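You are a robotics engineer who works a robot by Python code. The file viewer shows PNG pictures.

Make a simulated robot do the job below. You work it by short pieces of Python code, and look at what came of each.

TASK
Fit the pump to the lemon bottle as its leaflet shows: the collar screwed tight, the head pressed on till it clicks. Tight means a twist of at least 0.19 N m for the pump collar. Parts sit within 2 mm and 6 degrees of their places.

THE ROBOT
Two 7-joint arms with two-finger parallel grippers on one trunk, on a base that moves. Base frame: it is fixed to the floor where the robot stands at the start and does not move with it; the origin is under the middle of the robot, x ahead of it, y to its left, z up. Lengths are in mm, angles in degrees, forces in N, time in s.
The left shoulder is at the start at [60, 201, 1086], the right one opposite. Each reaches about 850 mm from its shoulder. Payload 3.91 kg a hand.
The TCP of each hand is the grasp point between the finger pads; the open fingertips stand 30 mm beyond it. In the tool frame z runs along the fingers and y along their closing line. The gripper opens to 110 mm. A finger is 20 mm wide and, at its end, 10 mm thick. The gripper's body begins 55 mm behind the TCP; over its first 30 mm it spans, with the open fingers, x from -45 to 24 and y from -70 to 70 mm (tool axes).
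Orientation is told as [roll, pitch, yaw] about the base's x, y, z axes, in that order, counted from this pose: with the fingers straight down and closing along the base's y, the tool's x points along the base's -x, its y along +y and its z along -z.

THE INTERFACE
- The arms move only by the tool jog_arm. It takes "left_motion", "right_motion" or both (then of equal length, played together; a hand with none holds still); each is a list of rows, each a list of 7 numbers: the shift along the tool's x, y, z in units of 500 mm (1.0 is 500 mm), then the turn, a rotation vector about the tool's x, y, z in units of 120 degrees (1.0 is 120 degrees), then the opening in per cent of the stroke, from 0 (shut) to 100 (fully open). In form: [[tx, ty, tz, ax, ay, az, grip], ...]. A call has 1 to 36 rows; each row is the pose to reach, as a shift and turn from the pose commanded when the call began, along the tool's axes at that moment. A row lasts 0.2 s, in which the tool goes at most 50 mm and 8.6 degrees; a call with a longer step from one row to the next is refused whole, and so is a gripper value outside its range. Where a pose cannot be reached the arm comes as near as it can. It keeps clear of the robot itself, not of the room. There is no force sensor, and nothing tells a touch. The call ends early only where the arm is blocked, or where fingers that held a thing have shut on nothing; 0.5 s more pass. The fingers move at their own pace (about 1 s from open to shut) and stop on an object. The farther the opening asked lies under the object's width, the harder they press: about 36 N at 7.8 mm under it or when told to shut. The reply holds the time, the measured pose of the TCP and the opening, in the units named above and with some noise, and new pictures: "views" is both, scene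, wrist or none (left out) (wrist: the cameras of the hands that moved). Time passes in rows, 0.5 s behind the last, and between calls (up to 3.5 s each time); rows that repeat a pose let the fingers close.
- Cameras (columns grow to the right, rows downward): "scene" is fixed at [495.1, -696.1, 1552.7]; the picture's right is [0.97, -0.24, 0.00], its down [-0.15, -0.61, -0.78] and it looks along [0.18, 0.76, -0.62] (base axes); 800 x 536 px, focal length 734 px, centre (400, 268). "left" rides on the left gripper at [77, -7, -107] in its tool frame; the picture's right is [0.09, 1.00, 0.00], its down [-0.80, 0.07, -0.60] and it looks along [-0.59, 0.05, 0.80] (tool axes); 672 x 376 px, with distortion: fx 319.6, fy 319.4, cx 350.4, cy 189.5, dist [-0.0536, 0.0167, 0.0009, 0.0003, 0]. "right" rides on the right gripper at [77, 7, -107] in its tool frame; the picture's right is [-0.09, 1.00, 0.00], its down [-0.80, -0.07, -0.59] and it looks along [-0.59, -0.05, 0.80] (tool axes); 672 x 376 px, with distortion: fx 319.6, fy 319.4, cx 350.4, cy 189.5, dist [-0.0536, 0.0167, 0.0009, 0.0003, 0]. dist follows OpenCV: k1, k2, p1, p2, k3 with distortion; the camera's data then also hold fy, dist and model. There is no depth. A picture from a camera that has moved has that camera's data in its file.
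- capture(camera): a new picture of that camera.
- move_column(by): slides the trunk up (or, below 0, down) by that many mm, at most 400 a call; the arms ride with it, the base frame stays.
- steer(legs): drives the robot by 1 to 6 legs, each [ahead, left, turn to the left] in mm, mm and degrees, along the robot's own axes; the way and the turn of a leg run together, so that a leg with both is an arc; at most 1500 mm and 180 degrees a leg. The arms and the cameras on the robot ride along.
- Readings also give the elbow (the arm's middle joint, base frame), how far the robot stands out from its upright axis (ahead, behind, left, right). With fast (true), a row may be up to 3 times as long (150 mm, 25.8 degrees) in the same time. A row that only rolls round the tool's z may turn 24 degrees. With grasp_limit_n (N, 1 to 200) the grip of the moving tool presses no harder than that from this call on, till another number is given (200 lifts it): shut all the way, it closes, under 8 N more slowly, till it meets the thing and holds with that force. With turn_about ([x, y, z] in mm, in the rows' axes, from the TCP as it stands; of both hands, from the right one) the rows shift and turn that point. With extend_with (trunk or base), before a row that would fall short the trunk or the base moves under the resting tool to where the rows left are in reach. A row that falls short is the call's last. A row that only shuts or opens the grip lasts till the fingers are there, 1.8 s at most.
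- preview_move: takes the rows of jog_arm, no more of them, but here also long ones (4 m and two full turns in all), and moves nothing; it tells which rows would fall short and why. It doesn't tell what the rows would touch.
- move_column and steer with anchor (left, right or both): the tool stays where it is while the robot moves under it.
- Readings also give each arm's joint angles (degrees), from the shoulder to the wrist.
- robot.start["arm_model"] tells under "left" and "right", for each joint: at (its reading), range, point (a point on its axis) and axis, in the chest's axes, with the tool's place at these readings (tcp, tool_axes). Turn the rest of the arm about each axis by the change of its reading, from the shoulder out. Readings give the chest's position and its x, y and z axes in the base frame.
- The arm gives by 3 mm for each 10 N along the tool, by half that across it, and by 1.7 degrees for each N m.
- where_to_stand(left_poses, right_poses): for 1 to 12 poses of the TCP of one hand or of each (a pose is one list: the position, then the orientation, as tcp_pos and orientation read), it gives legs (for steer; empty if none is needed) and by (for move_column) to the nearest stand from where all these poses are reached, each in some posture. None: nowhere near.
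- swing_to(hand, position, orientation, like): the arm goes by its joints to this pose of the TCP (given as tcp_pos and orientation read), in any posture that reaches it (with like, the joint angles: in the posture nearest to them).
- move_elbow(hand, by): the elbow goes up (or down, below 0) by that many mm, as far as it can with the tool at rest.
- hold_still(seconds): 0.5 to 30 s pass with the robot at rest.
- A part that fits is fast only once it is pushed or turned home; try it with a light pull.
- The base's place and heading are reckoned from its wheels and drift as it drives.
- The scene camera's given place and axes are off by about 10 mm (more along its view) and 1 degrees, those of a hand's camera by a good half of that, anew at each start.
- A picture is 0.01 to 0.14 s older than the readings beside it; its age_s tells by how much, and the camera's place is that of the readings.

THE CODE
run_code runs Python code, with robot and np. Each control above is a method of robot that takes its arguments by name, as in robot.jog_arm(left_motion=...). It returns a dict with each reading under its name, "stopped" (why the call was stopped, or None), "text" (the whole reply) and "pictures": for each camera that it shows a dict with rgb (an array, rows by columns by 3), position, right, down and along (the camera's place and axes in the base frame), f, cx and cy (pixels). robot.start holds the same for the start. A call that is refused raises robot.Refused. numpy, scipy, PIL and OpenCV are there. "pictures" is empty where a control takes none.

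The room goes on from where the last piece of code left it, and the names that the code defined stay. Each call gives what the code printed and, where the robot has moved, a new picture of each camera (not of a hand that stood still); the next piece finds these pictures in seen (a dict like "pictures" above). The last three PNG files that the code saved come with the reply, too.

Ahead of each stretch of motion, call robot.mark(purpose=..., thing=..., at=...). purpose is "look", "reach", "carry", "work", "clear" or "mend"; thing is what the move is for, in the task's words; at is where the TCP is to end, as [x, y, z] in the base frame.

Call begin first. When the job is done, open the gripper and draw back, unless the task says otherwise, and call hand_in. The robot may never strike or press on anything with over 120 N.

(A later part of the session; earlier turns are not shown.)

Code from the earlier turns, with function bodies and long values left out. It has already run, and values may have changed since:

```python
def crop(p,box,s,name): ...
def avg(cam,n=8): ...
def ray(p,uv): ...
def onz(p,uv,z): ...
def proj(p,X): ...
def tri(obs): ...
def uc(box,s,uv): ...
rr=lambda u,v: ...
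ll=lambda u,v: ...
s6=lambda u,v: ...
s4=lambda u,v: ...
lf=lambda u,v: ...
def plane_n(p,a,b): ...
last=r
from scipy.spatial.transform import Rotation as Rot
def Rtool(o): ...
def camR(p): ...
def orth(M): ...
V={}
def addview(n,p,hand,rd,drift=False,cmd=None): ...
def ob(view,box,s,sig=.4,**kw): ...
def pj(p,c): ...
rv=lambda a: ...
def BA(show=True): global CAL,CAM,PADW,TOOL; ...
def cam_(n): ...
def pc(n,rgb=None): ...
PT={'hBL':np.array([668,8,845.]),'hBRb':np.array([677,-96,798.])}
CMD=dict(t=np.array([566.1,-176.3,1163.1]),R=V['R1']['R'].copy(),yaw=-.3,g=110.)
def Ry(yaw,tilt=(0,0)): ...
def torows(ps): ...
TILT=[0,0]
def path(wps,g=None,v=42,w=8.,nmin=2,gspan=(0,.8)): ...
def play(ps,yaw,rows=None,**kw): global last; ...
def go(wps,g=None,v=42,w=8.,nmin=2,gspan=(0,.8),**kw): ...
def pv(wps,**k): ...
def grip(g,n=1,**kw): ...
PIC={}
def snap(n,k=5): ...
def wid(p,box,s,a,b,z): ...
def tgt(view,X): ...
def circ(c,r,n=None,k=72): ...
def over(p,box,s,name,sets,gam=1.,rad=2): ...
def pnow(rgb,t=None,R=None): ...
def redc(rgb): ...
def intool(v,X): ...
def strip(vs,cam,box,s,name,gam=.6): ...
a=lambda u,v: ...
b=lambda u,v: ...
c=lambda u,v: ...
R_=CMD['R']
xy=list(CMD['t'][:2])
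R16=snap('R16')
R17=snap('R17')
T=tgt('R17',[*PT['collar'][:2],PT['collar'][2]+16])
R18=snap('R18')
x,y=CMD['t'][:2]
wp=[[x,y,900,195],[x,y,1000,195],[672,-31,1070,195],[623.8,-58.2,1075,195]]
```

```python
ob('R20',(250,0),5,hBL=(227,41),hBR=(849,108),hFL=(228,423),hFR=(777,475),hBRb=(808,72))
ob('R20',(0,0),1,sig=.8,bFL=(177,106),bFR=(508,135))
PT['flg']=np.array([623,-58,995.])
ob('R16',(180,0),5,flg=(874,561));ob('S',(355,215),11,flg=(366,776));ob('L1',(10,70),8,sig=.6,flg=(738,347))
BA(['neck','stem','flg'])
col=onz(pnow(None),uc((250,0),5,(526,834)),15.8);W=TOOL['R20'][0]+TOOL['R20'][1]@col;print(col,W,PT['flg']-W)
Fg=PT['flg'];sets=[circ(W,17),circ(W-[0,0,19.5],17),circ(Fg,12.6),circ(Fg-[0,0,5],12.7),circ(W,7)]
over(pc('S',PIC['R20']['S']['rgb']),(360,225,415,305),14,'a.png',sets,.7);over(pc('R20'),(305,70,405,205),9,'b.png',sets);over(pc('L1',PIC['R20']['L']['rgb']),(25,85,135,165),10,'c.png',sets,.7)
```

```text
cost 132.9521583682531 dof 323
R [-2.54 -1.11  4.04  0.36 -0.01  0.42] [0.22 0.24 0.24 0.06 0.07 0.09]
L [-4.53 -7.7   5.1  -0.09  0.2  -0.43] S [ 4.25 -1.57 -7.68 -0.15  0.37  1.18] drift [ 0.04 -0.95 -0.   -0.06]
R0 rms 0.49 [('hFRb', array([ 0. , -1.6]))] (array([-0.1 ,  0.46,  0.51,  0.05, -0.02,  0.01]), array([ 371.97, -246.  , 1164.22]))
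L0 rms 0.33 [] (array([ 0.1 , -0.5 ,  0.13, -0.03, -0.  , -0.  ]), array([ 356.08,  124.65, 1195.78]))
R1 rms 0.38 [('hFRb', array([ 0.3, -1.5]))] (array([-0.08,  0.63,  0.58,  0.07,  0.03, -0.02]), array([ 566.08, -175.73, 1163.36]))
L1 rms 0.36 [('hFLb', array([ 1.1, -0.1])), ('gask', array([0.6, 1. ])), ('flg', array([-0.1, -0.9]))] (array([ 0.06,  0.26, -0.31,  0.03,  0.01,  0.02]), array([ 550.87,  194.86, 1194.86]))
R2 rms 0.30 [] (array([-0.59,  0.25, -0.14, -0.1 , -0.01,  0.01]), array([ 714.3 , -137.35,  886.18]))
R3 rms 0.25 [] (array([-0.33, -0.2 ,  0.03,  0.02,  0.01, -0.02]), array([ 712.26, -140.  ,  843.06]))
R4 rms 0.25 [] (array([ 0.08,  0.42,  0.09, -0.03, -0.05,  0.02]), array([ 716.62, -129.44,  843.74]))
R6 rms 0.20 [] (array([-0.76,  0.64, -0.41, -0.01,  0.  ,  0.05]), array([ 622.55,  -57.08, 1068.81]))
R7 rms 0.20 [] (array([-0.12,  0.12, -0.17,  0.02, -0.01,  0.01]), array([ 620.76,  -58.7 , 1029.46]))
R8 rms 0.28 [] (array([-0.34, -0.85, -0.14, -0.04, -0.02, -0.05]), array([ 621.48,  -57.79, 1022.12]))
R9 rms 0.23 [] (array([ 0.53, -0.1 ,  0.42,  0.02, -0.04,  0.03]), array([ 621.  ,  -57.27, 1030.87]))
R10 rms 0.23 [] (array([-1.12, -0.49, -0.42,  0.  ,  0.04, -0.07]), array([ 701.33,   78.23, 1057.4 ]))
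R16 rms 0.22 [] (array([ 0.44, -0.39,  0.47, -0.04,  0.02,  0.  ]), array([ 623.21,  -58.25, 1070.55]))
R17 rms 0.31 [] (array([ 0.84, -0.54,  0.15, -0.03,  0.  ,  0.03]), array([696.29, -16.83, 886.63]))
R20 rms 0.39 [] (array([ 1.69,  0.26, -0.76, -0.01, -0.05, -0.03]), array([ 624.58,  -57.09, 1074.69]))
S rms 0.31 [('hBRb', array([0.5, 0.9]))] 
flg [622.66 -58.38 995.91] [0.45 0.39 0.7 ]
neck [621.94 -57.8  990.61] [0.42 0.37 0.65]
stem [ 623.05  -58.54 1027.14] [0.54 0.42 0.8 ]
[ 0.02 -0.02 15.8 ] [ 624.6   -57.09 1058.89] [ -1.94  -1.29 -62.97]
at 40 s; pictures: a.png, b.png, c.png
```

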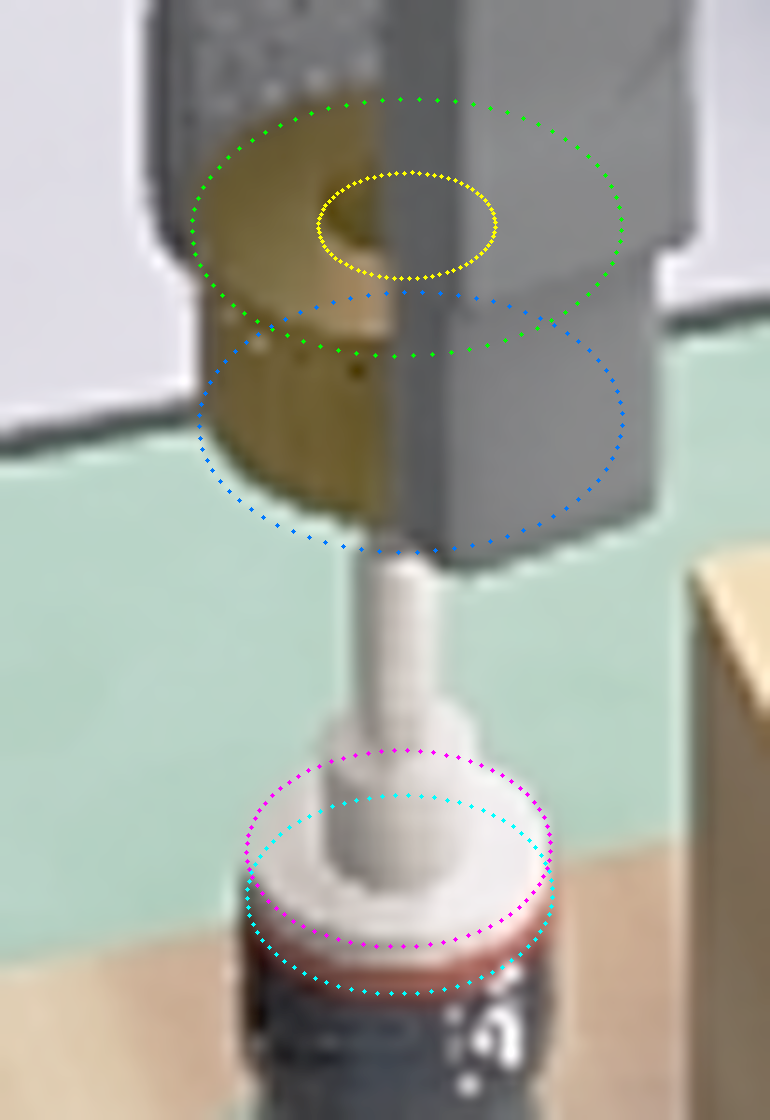

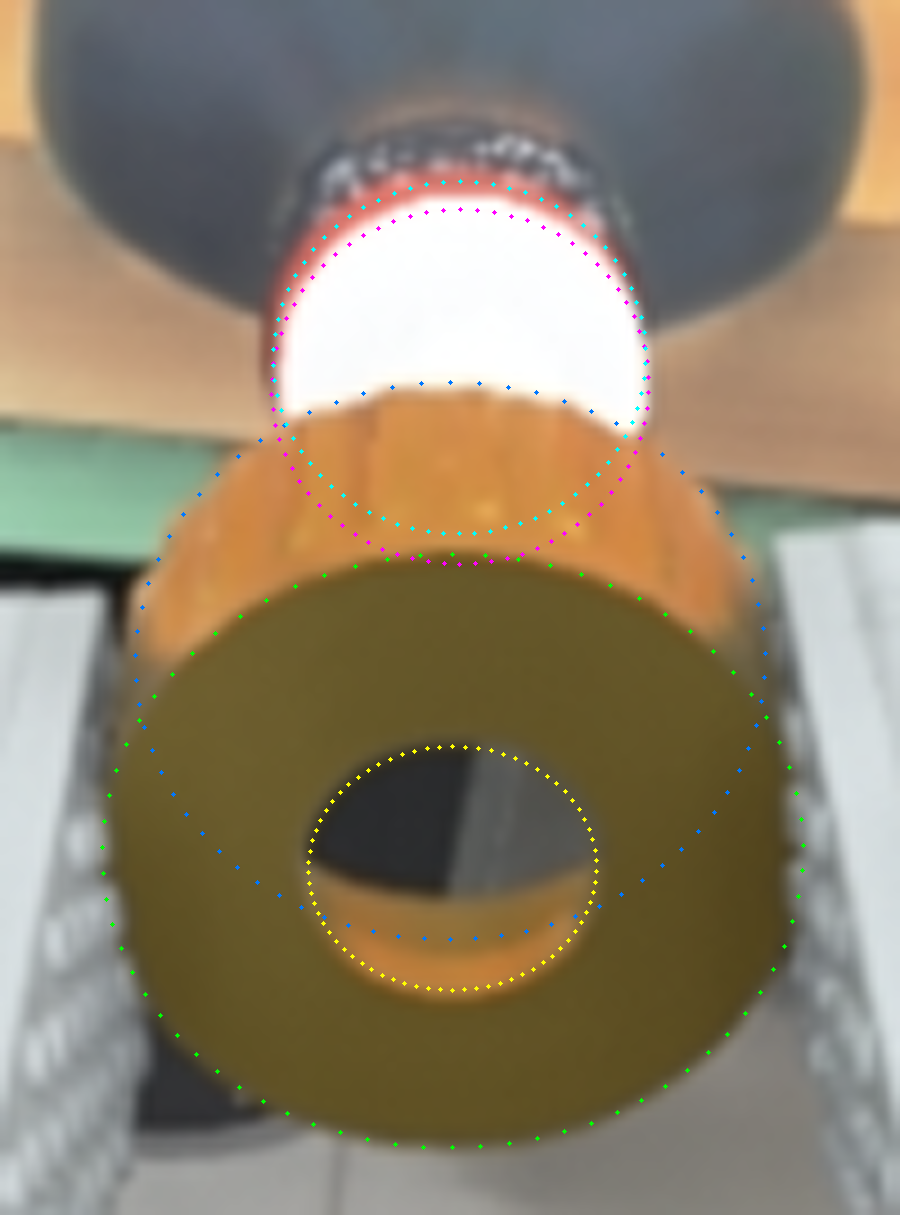

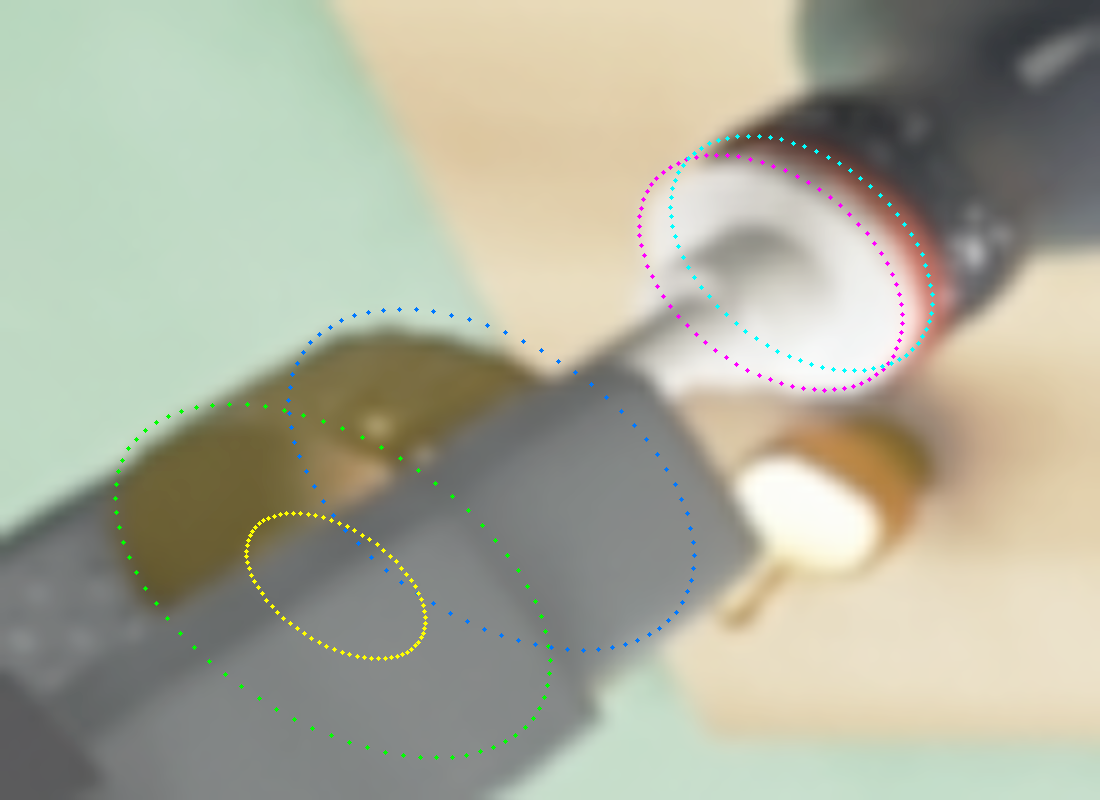

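```python
robot.mark(purpose='carry',thing='pump collar',at=[622.6,-58.2,1022])
go([[622.1,-59.2,1064,195],[622.1,-59.2,1032,195]],v=18)
R21=snap('R21')
Fg=PT['flg'];W=np.array([*Fg[:2],1033.3-15.8]);sets=[circ(W,17),circ(W-[0,0,19.3],17),circ(Fg-[0,0,5.5],12.7),circ(Fg-[0,0,16],13),circ(W,7)]
over(pc('S',PIC['R21']['S']['rgb']),(360,245,415,315),15,'a.png',sets,.7)
over(pnow(R21['rgb']),(305,80,405,205),9,'b.png',[circ([0,0,6.2],3.6),circ([0,0,27],6.5),circ([0,0,53],13)],.8)
over(pc('L1',PIC['R21']['L']['rgb']),(45,85,135,155),12,'c.png',sets,.7)
```

```text
t 41.6 stop None cmd [ 622.1  -59.2 1032. ] 195.0 err [-0.9  1.4  1.3] [-0.12  0.07  0.  ] gap 32.6 q [20.3, 33.9, 52.9, 103.3, -46.1, 73.8, -144.4] elbow [428.8, -289.4, 1327.7] chest [195.7, 69.4, 1085.3]
at 42 s; pictures: scene, right, a.png, b.png, c.png
```

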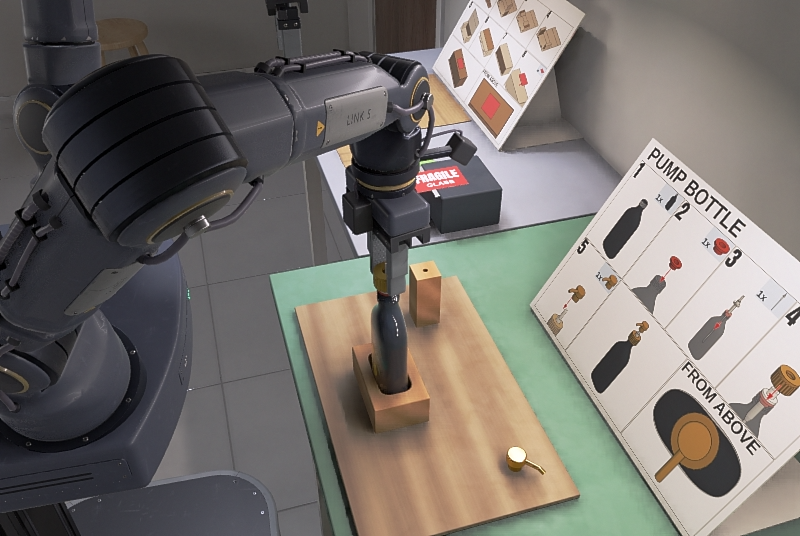

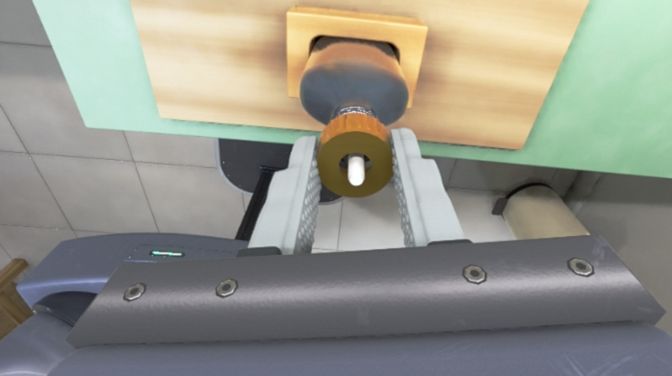

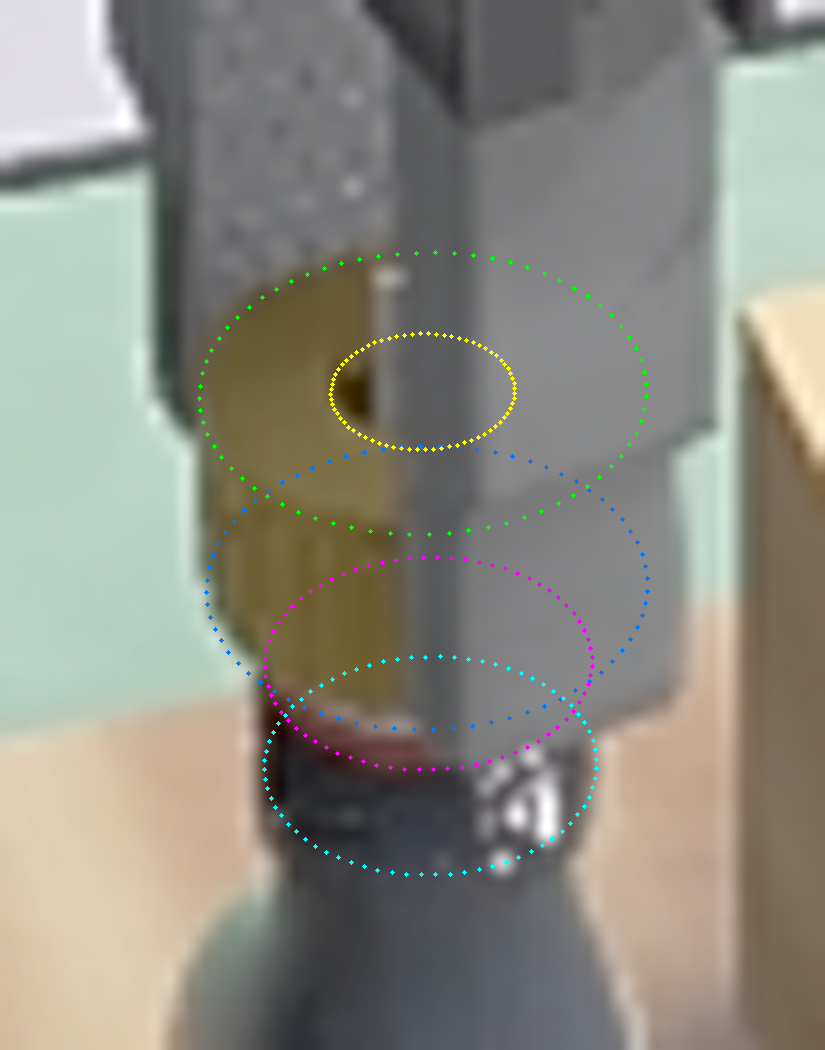

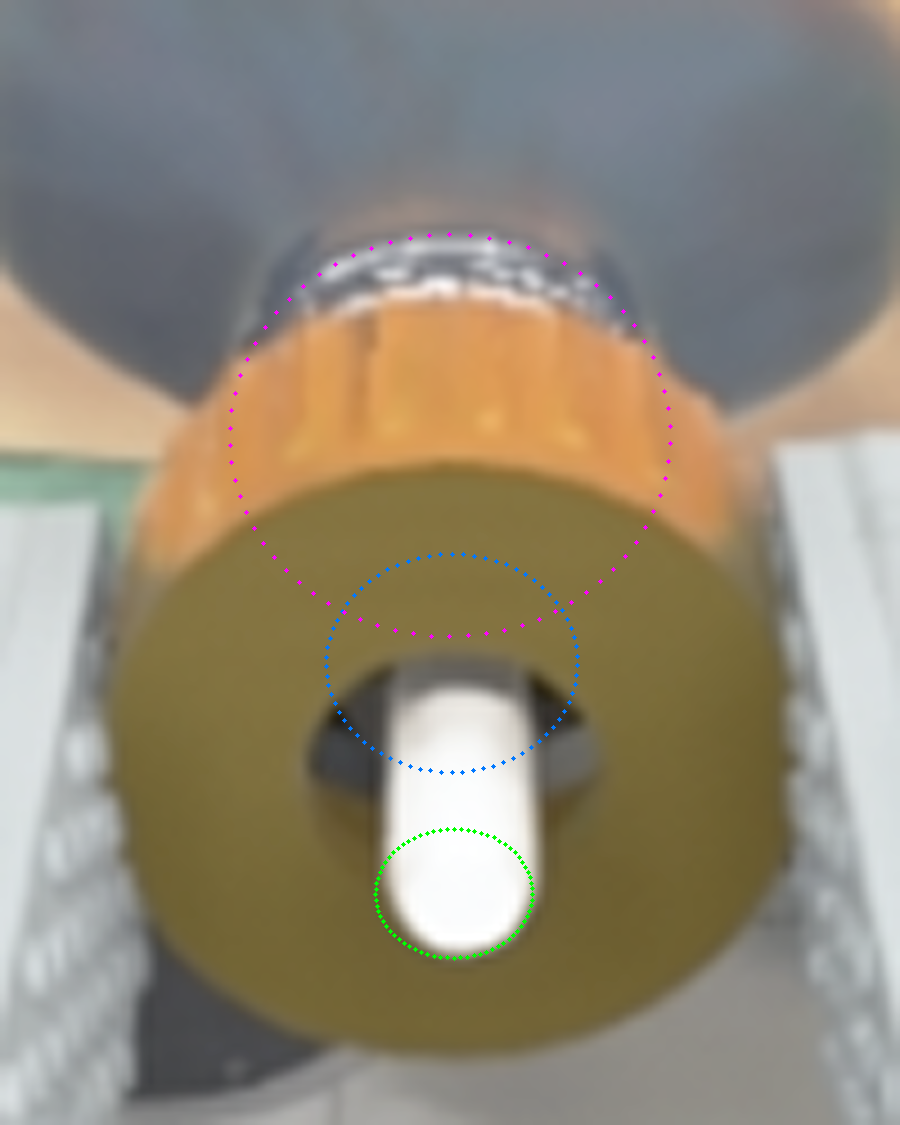

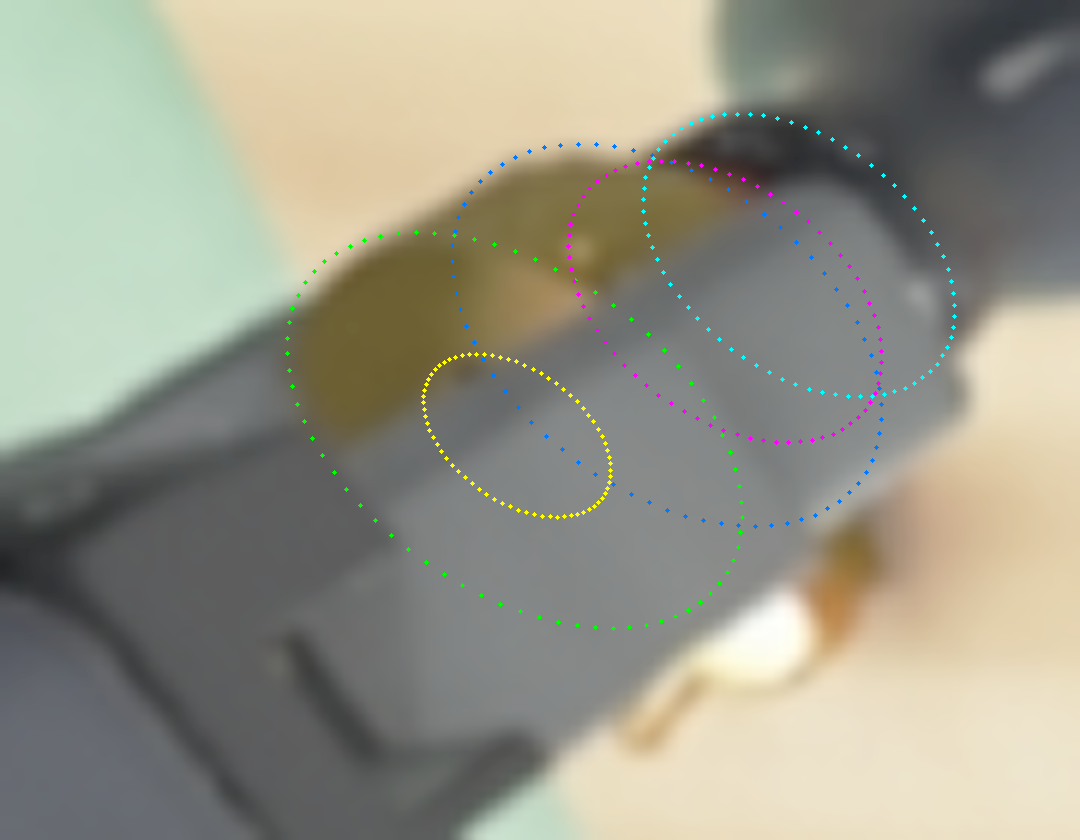

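```python
robot.mark(purpose='work',thing='pump collar',at=[622.6,-58.2,1019])
go([[622.1,-59.3,1017,195]],v=5)
R22=snap('R22');print(V['R21']['t'],V['R22']['t'])
strip(['R21','R22'],'R',(305,80,405,230),7,'a.png',.9);strip(['R21','R22'],'S',(360,245,415,325),13,'b.png',.7)
for z in (6.2,0,-3,-6,-9,-12): print(z,(proj(pnow(None),[-3.4,0,z])-[305,80]+.5)*7)
```

```text
t 43.0 stop None cmd [ 622.1  -59.3 1017. ] 195.0 err [-0.1  1.4  1.8] [-0.12  0.07  0.  ] gap 32.6 q [20.2, 35.2, 51.8, 104.4, -47.6, 72.0, -143.4] elbow [436.7, -288.8, 1320.4] chest [195.6, 69.4, 1085.4]
[ 621.12  -57.83 1033.52] [ 621.77  -57.85 1018.88]
6.2 [358.19 742.33]
0 [358.95 805.25]
-3 [359.34 837.48]
-6 [359.74 870.95]
-9 [360.16 905.74]
-12 [360.59 941.92]
at 43 s; pictures: scene, right, a.png, b.png
```

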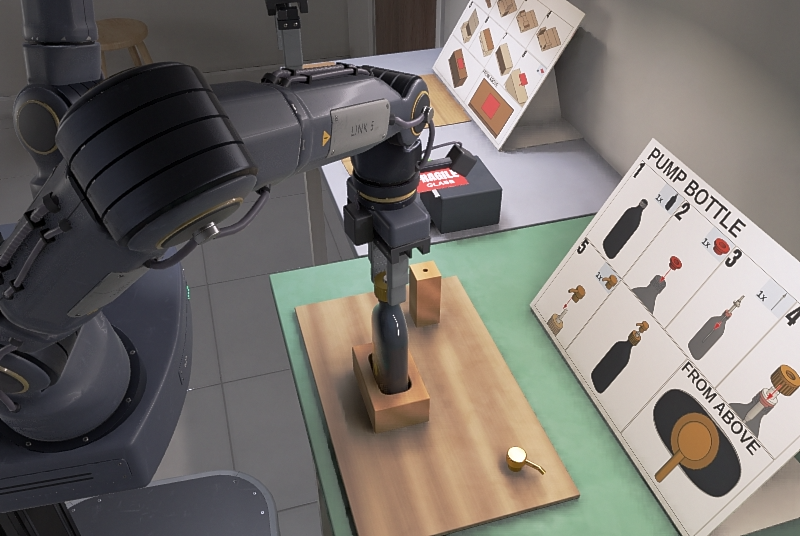

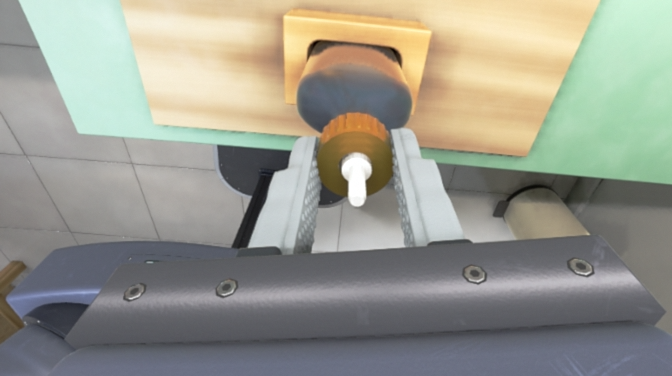

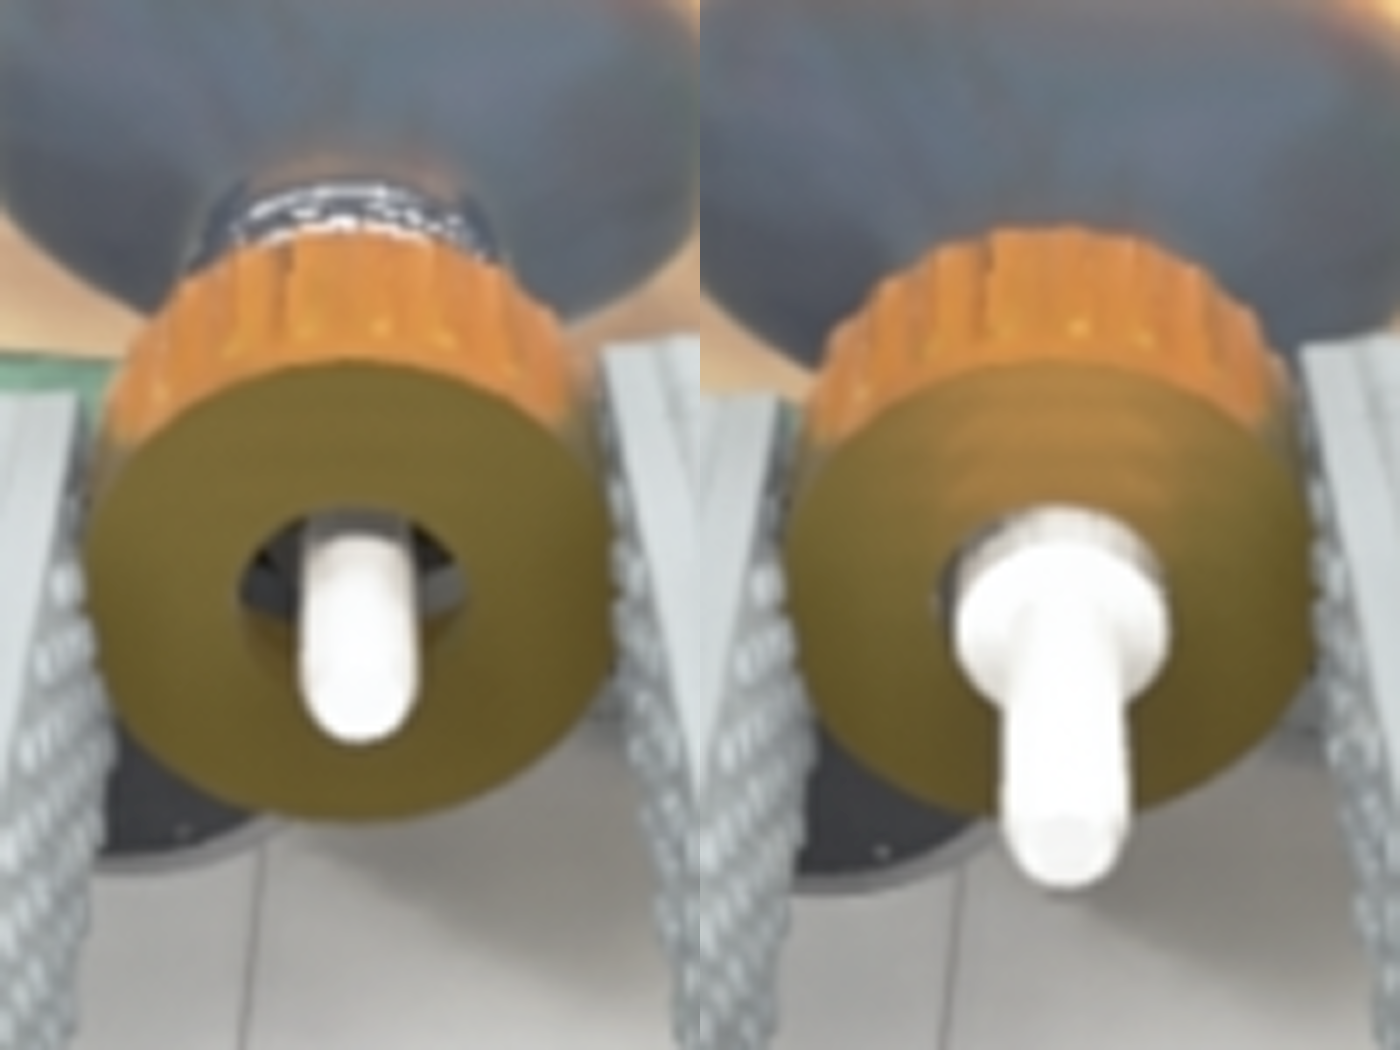

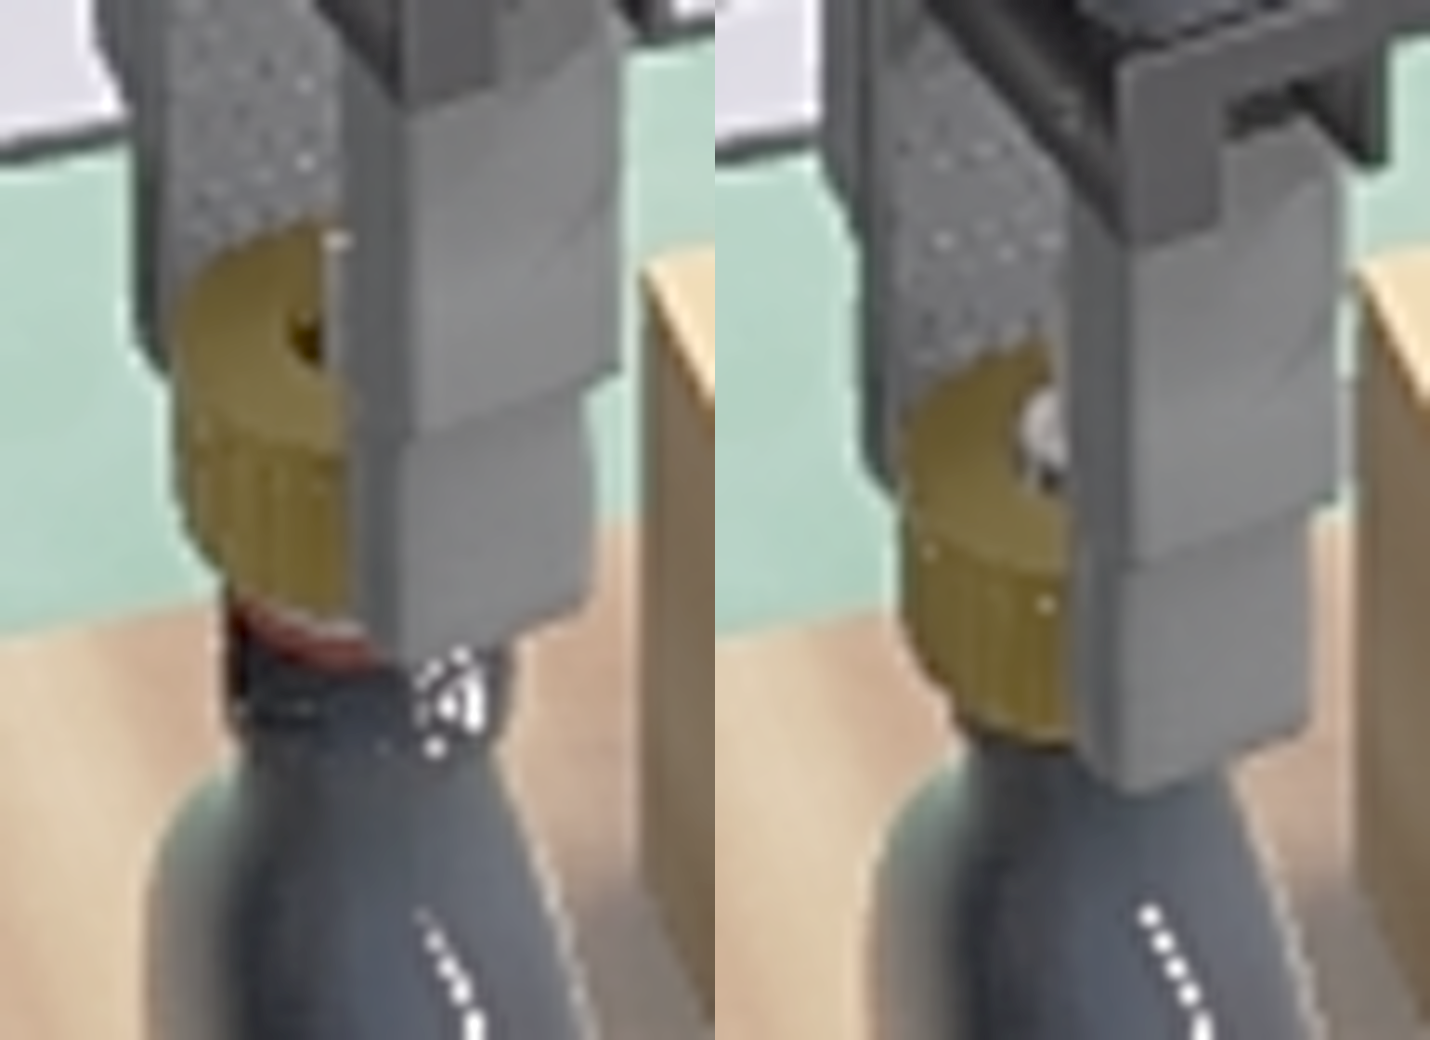

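```python
def turn(d,dz=0,dxy=(0,0),w=20,g=None,pre=0,**kw):
    n=max(2,int(np.ceil(abs(d)/w+1)));sp=np.minimum(1,np.minimum(np.arange(1,n+1),np.arange(n,0,-1))*.5);u=np.cumsum(sp)/sp.sum()
    g=CMD['g'] if g is None else g
    ps=[(CMD['t']+a*np.array([*dxy,dz])+[0,0,pre*min(1,(i+1)/2)],Ry(CMD['yaw']+a*d,TILT),g) for i,a in enumerate(u)]
    rows=torows(ps)
    for q,a in zip(rows,u): q[3:6]=[0,0,-a*d/120]
    return play(ps,CMD['yaw']+d,rows=rows,**kw)
robot.mark(purpose='work',thing='pump collar',at=[622.6,-58.2,1017])
try: turn(-100,dz=-.8,pre=-1,dxy=(.3,0),w=18)
except robot.Refused as e: print(e)
R23=snap('R23');print(V['R23']['t'])
strip(['R22','R23'],'R',(305,80,405,230),7,'a.png',.9);strip(['R22','R23'],'S',(340,245,440,440),6,'b.png',.8);strip(['R22','R23'],'L',(70,20,230,150),5,'c.png',.9)
```

```text
t 44.8 stop None cmd [ 622.4  -59.3 1015.2] 95.0 err [-0.5  2.4  2.7] [ 0.31 -0.07  0.1 ] gap 32.6 q [7.1, 28.8, 32.2, 104.5, -37.2, 64.5, -51.9] elbow [415.7, -253.4, 1359.4] chest [196.1, 69.4, 1085.0]
[ 622.14  -57.51 1017.87]
at 45 s; pictures: scene, right, a.png, b.png, c.png
```

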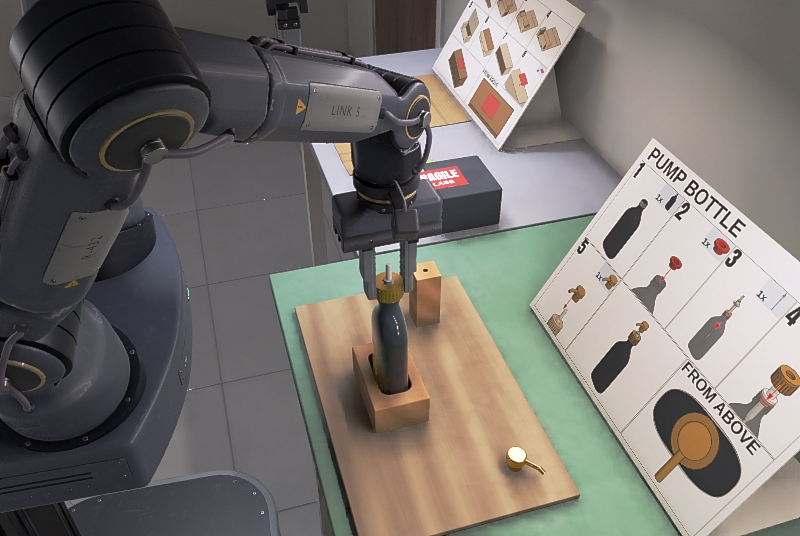

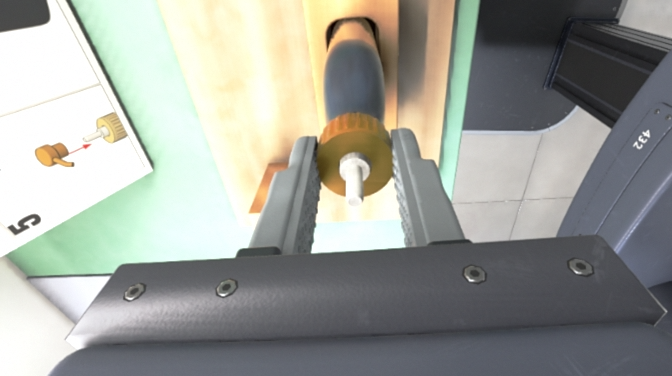

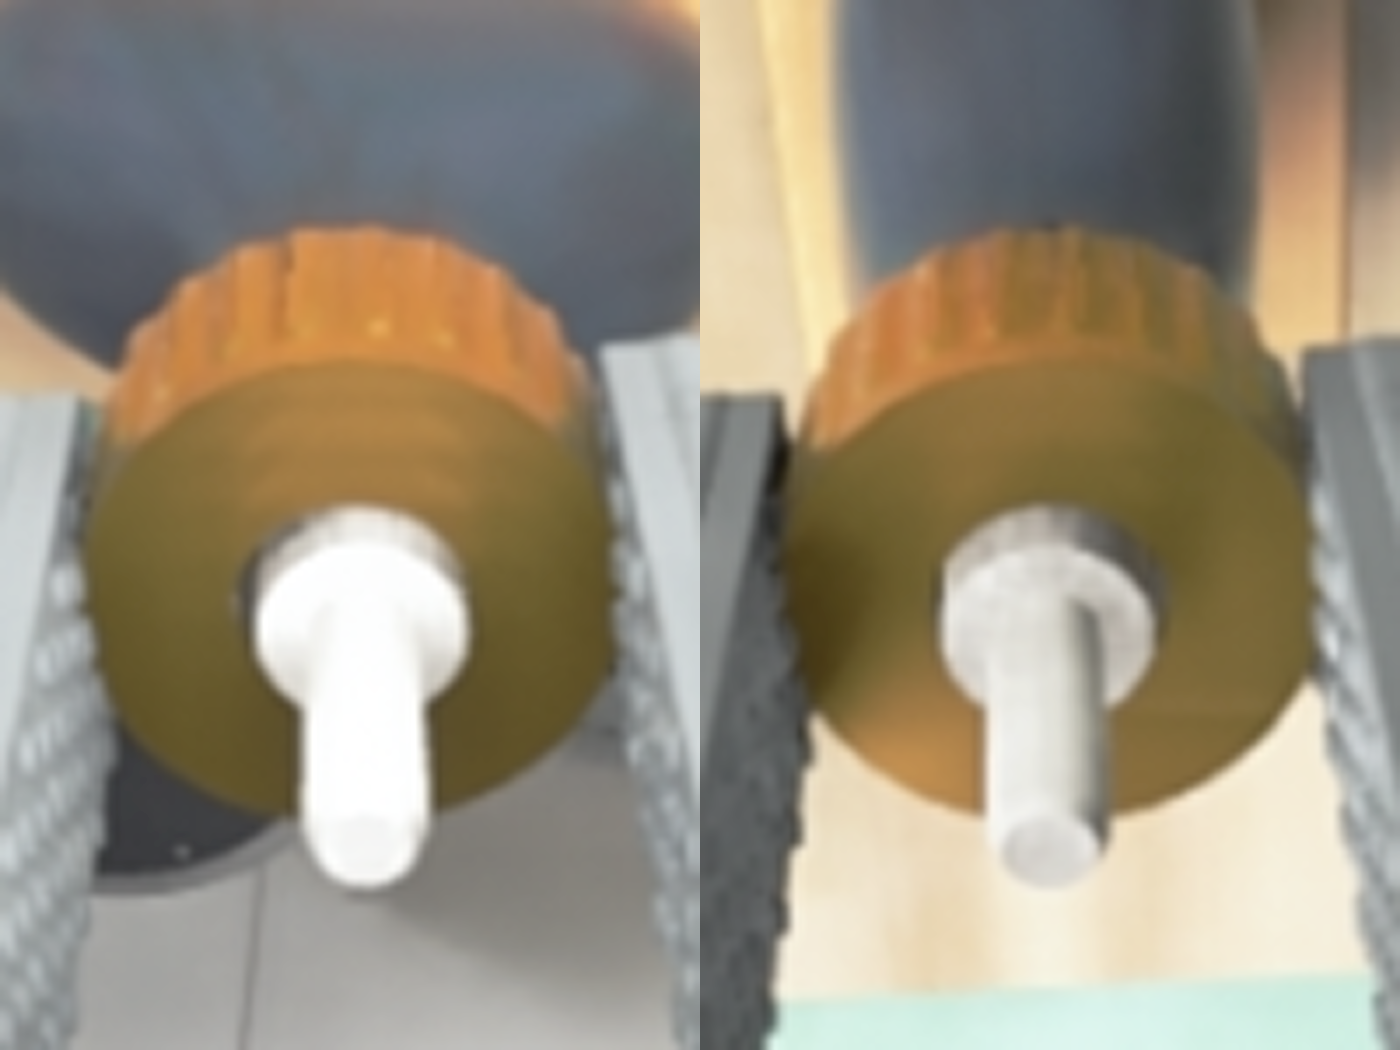

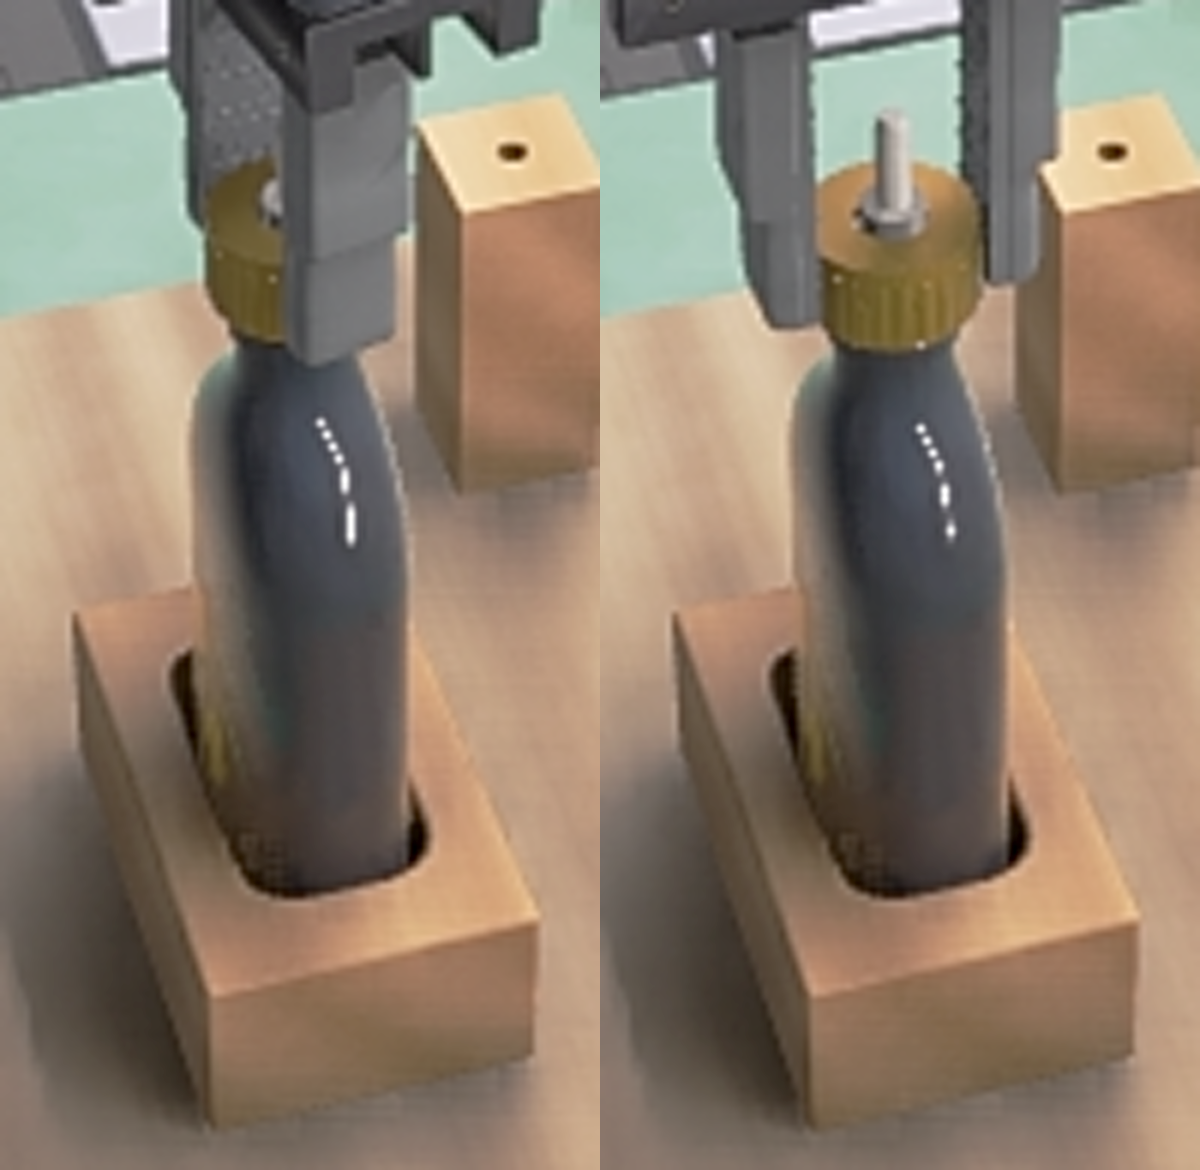

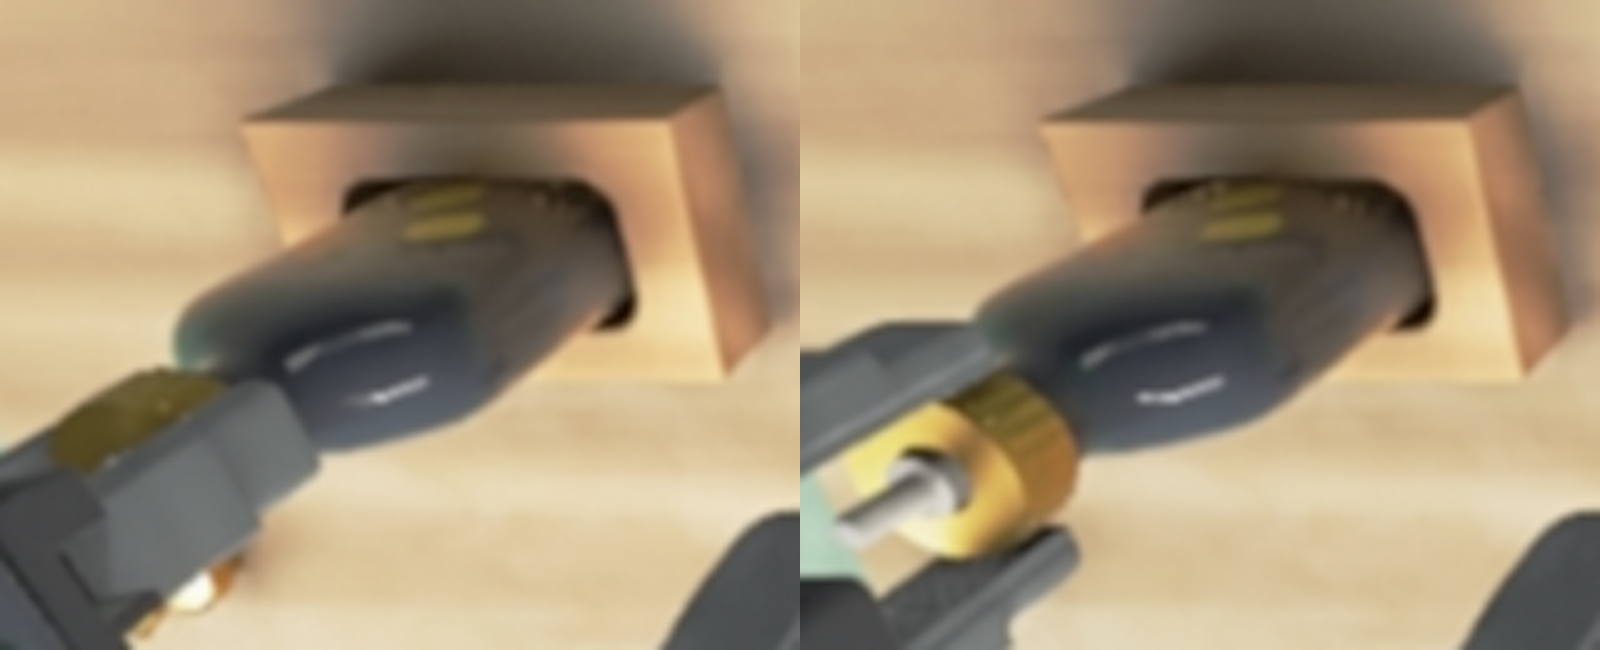

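```python
def lag(n):
    v=V[n];return Rot.from_matrix(v['R']@v['cmd']['R'].T).as_rotvec(degrees=True)[2]
print([round(lag(n),2) for n in V if V[n].get('cmd')])
robot.mark(purpose='work',thing='pump collar',at=[622.6,-58.2,1016])
turn(-110,dz=-.9,w=20)
R24=snap('R24',3);print(V['R24']['t'],lag('R24'));vs=['R23','R24']
if lag('R24')<.35:
    turn(-105,dz=-.9,w=20)
    R25=snap('R25',3);print(V['R25']['t'],lag('R25'));vs.append('R25')
strip(vs,'R',(310,90,400,230),6,'a.png',.9);strip(vs,'S',(340,245,440,440),5,'b.png',.8);strip(vs[-2:],'L',(70,20,230,150),5,'c.png',.9)
```

```text
[np.float64(0.13), np.float64(0.09), np.float64(0.17), np.float64(0.08), np.float64(0.03), np.float64(0.04), np.float64(0.08), np.float64(0.11), np.float64(0.1), np.float64(0.22), np.float64(0.26), np.float64(0.13), np.float64(0.16), np.float64(0.19), np.float64(0.15), np.float64(0.19), np.float64(0.05), np.float64(0.04), np.float64(0.05), np.float64(0.04), np.float64(-0.0), np.float64(0.06), np.float64(0.1)]
t 46.5 stop None cmd [ 622.4  -59.3 1014.3] -15.0 err [-0.4  0.6  2.9] [ 0.14 -0.24  0.2 ] gap 32.6 q [-8.9, 25.9, 11.2, 104.6, -27.8, 59.6, 50.0] elbow [399.0, -216.2, 1381.3] chest [196.1, 69.4, 1084.9]
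[ 621.36  -58.81 1017.08] 0.1924423028752462
t 48.3 stop None cmd [ 622.4  -59.3 1013.4] -120.0 err [0.1 0.5 3.7] [-0.17  0.1  -0.1 ] gap 32.6 q [-26.8, 26.1, -11.6, 104.5, -17.2, 56.7, 146.3] elbow [387.9, -171.3, 1394.2] chest [195.9, 69.5, 1084.9]
[ 622.08  -58.81 1016.24] -0.1075734090004088
at 48 s; pictures: scene, right, a.png, b.png, c.png
```

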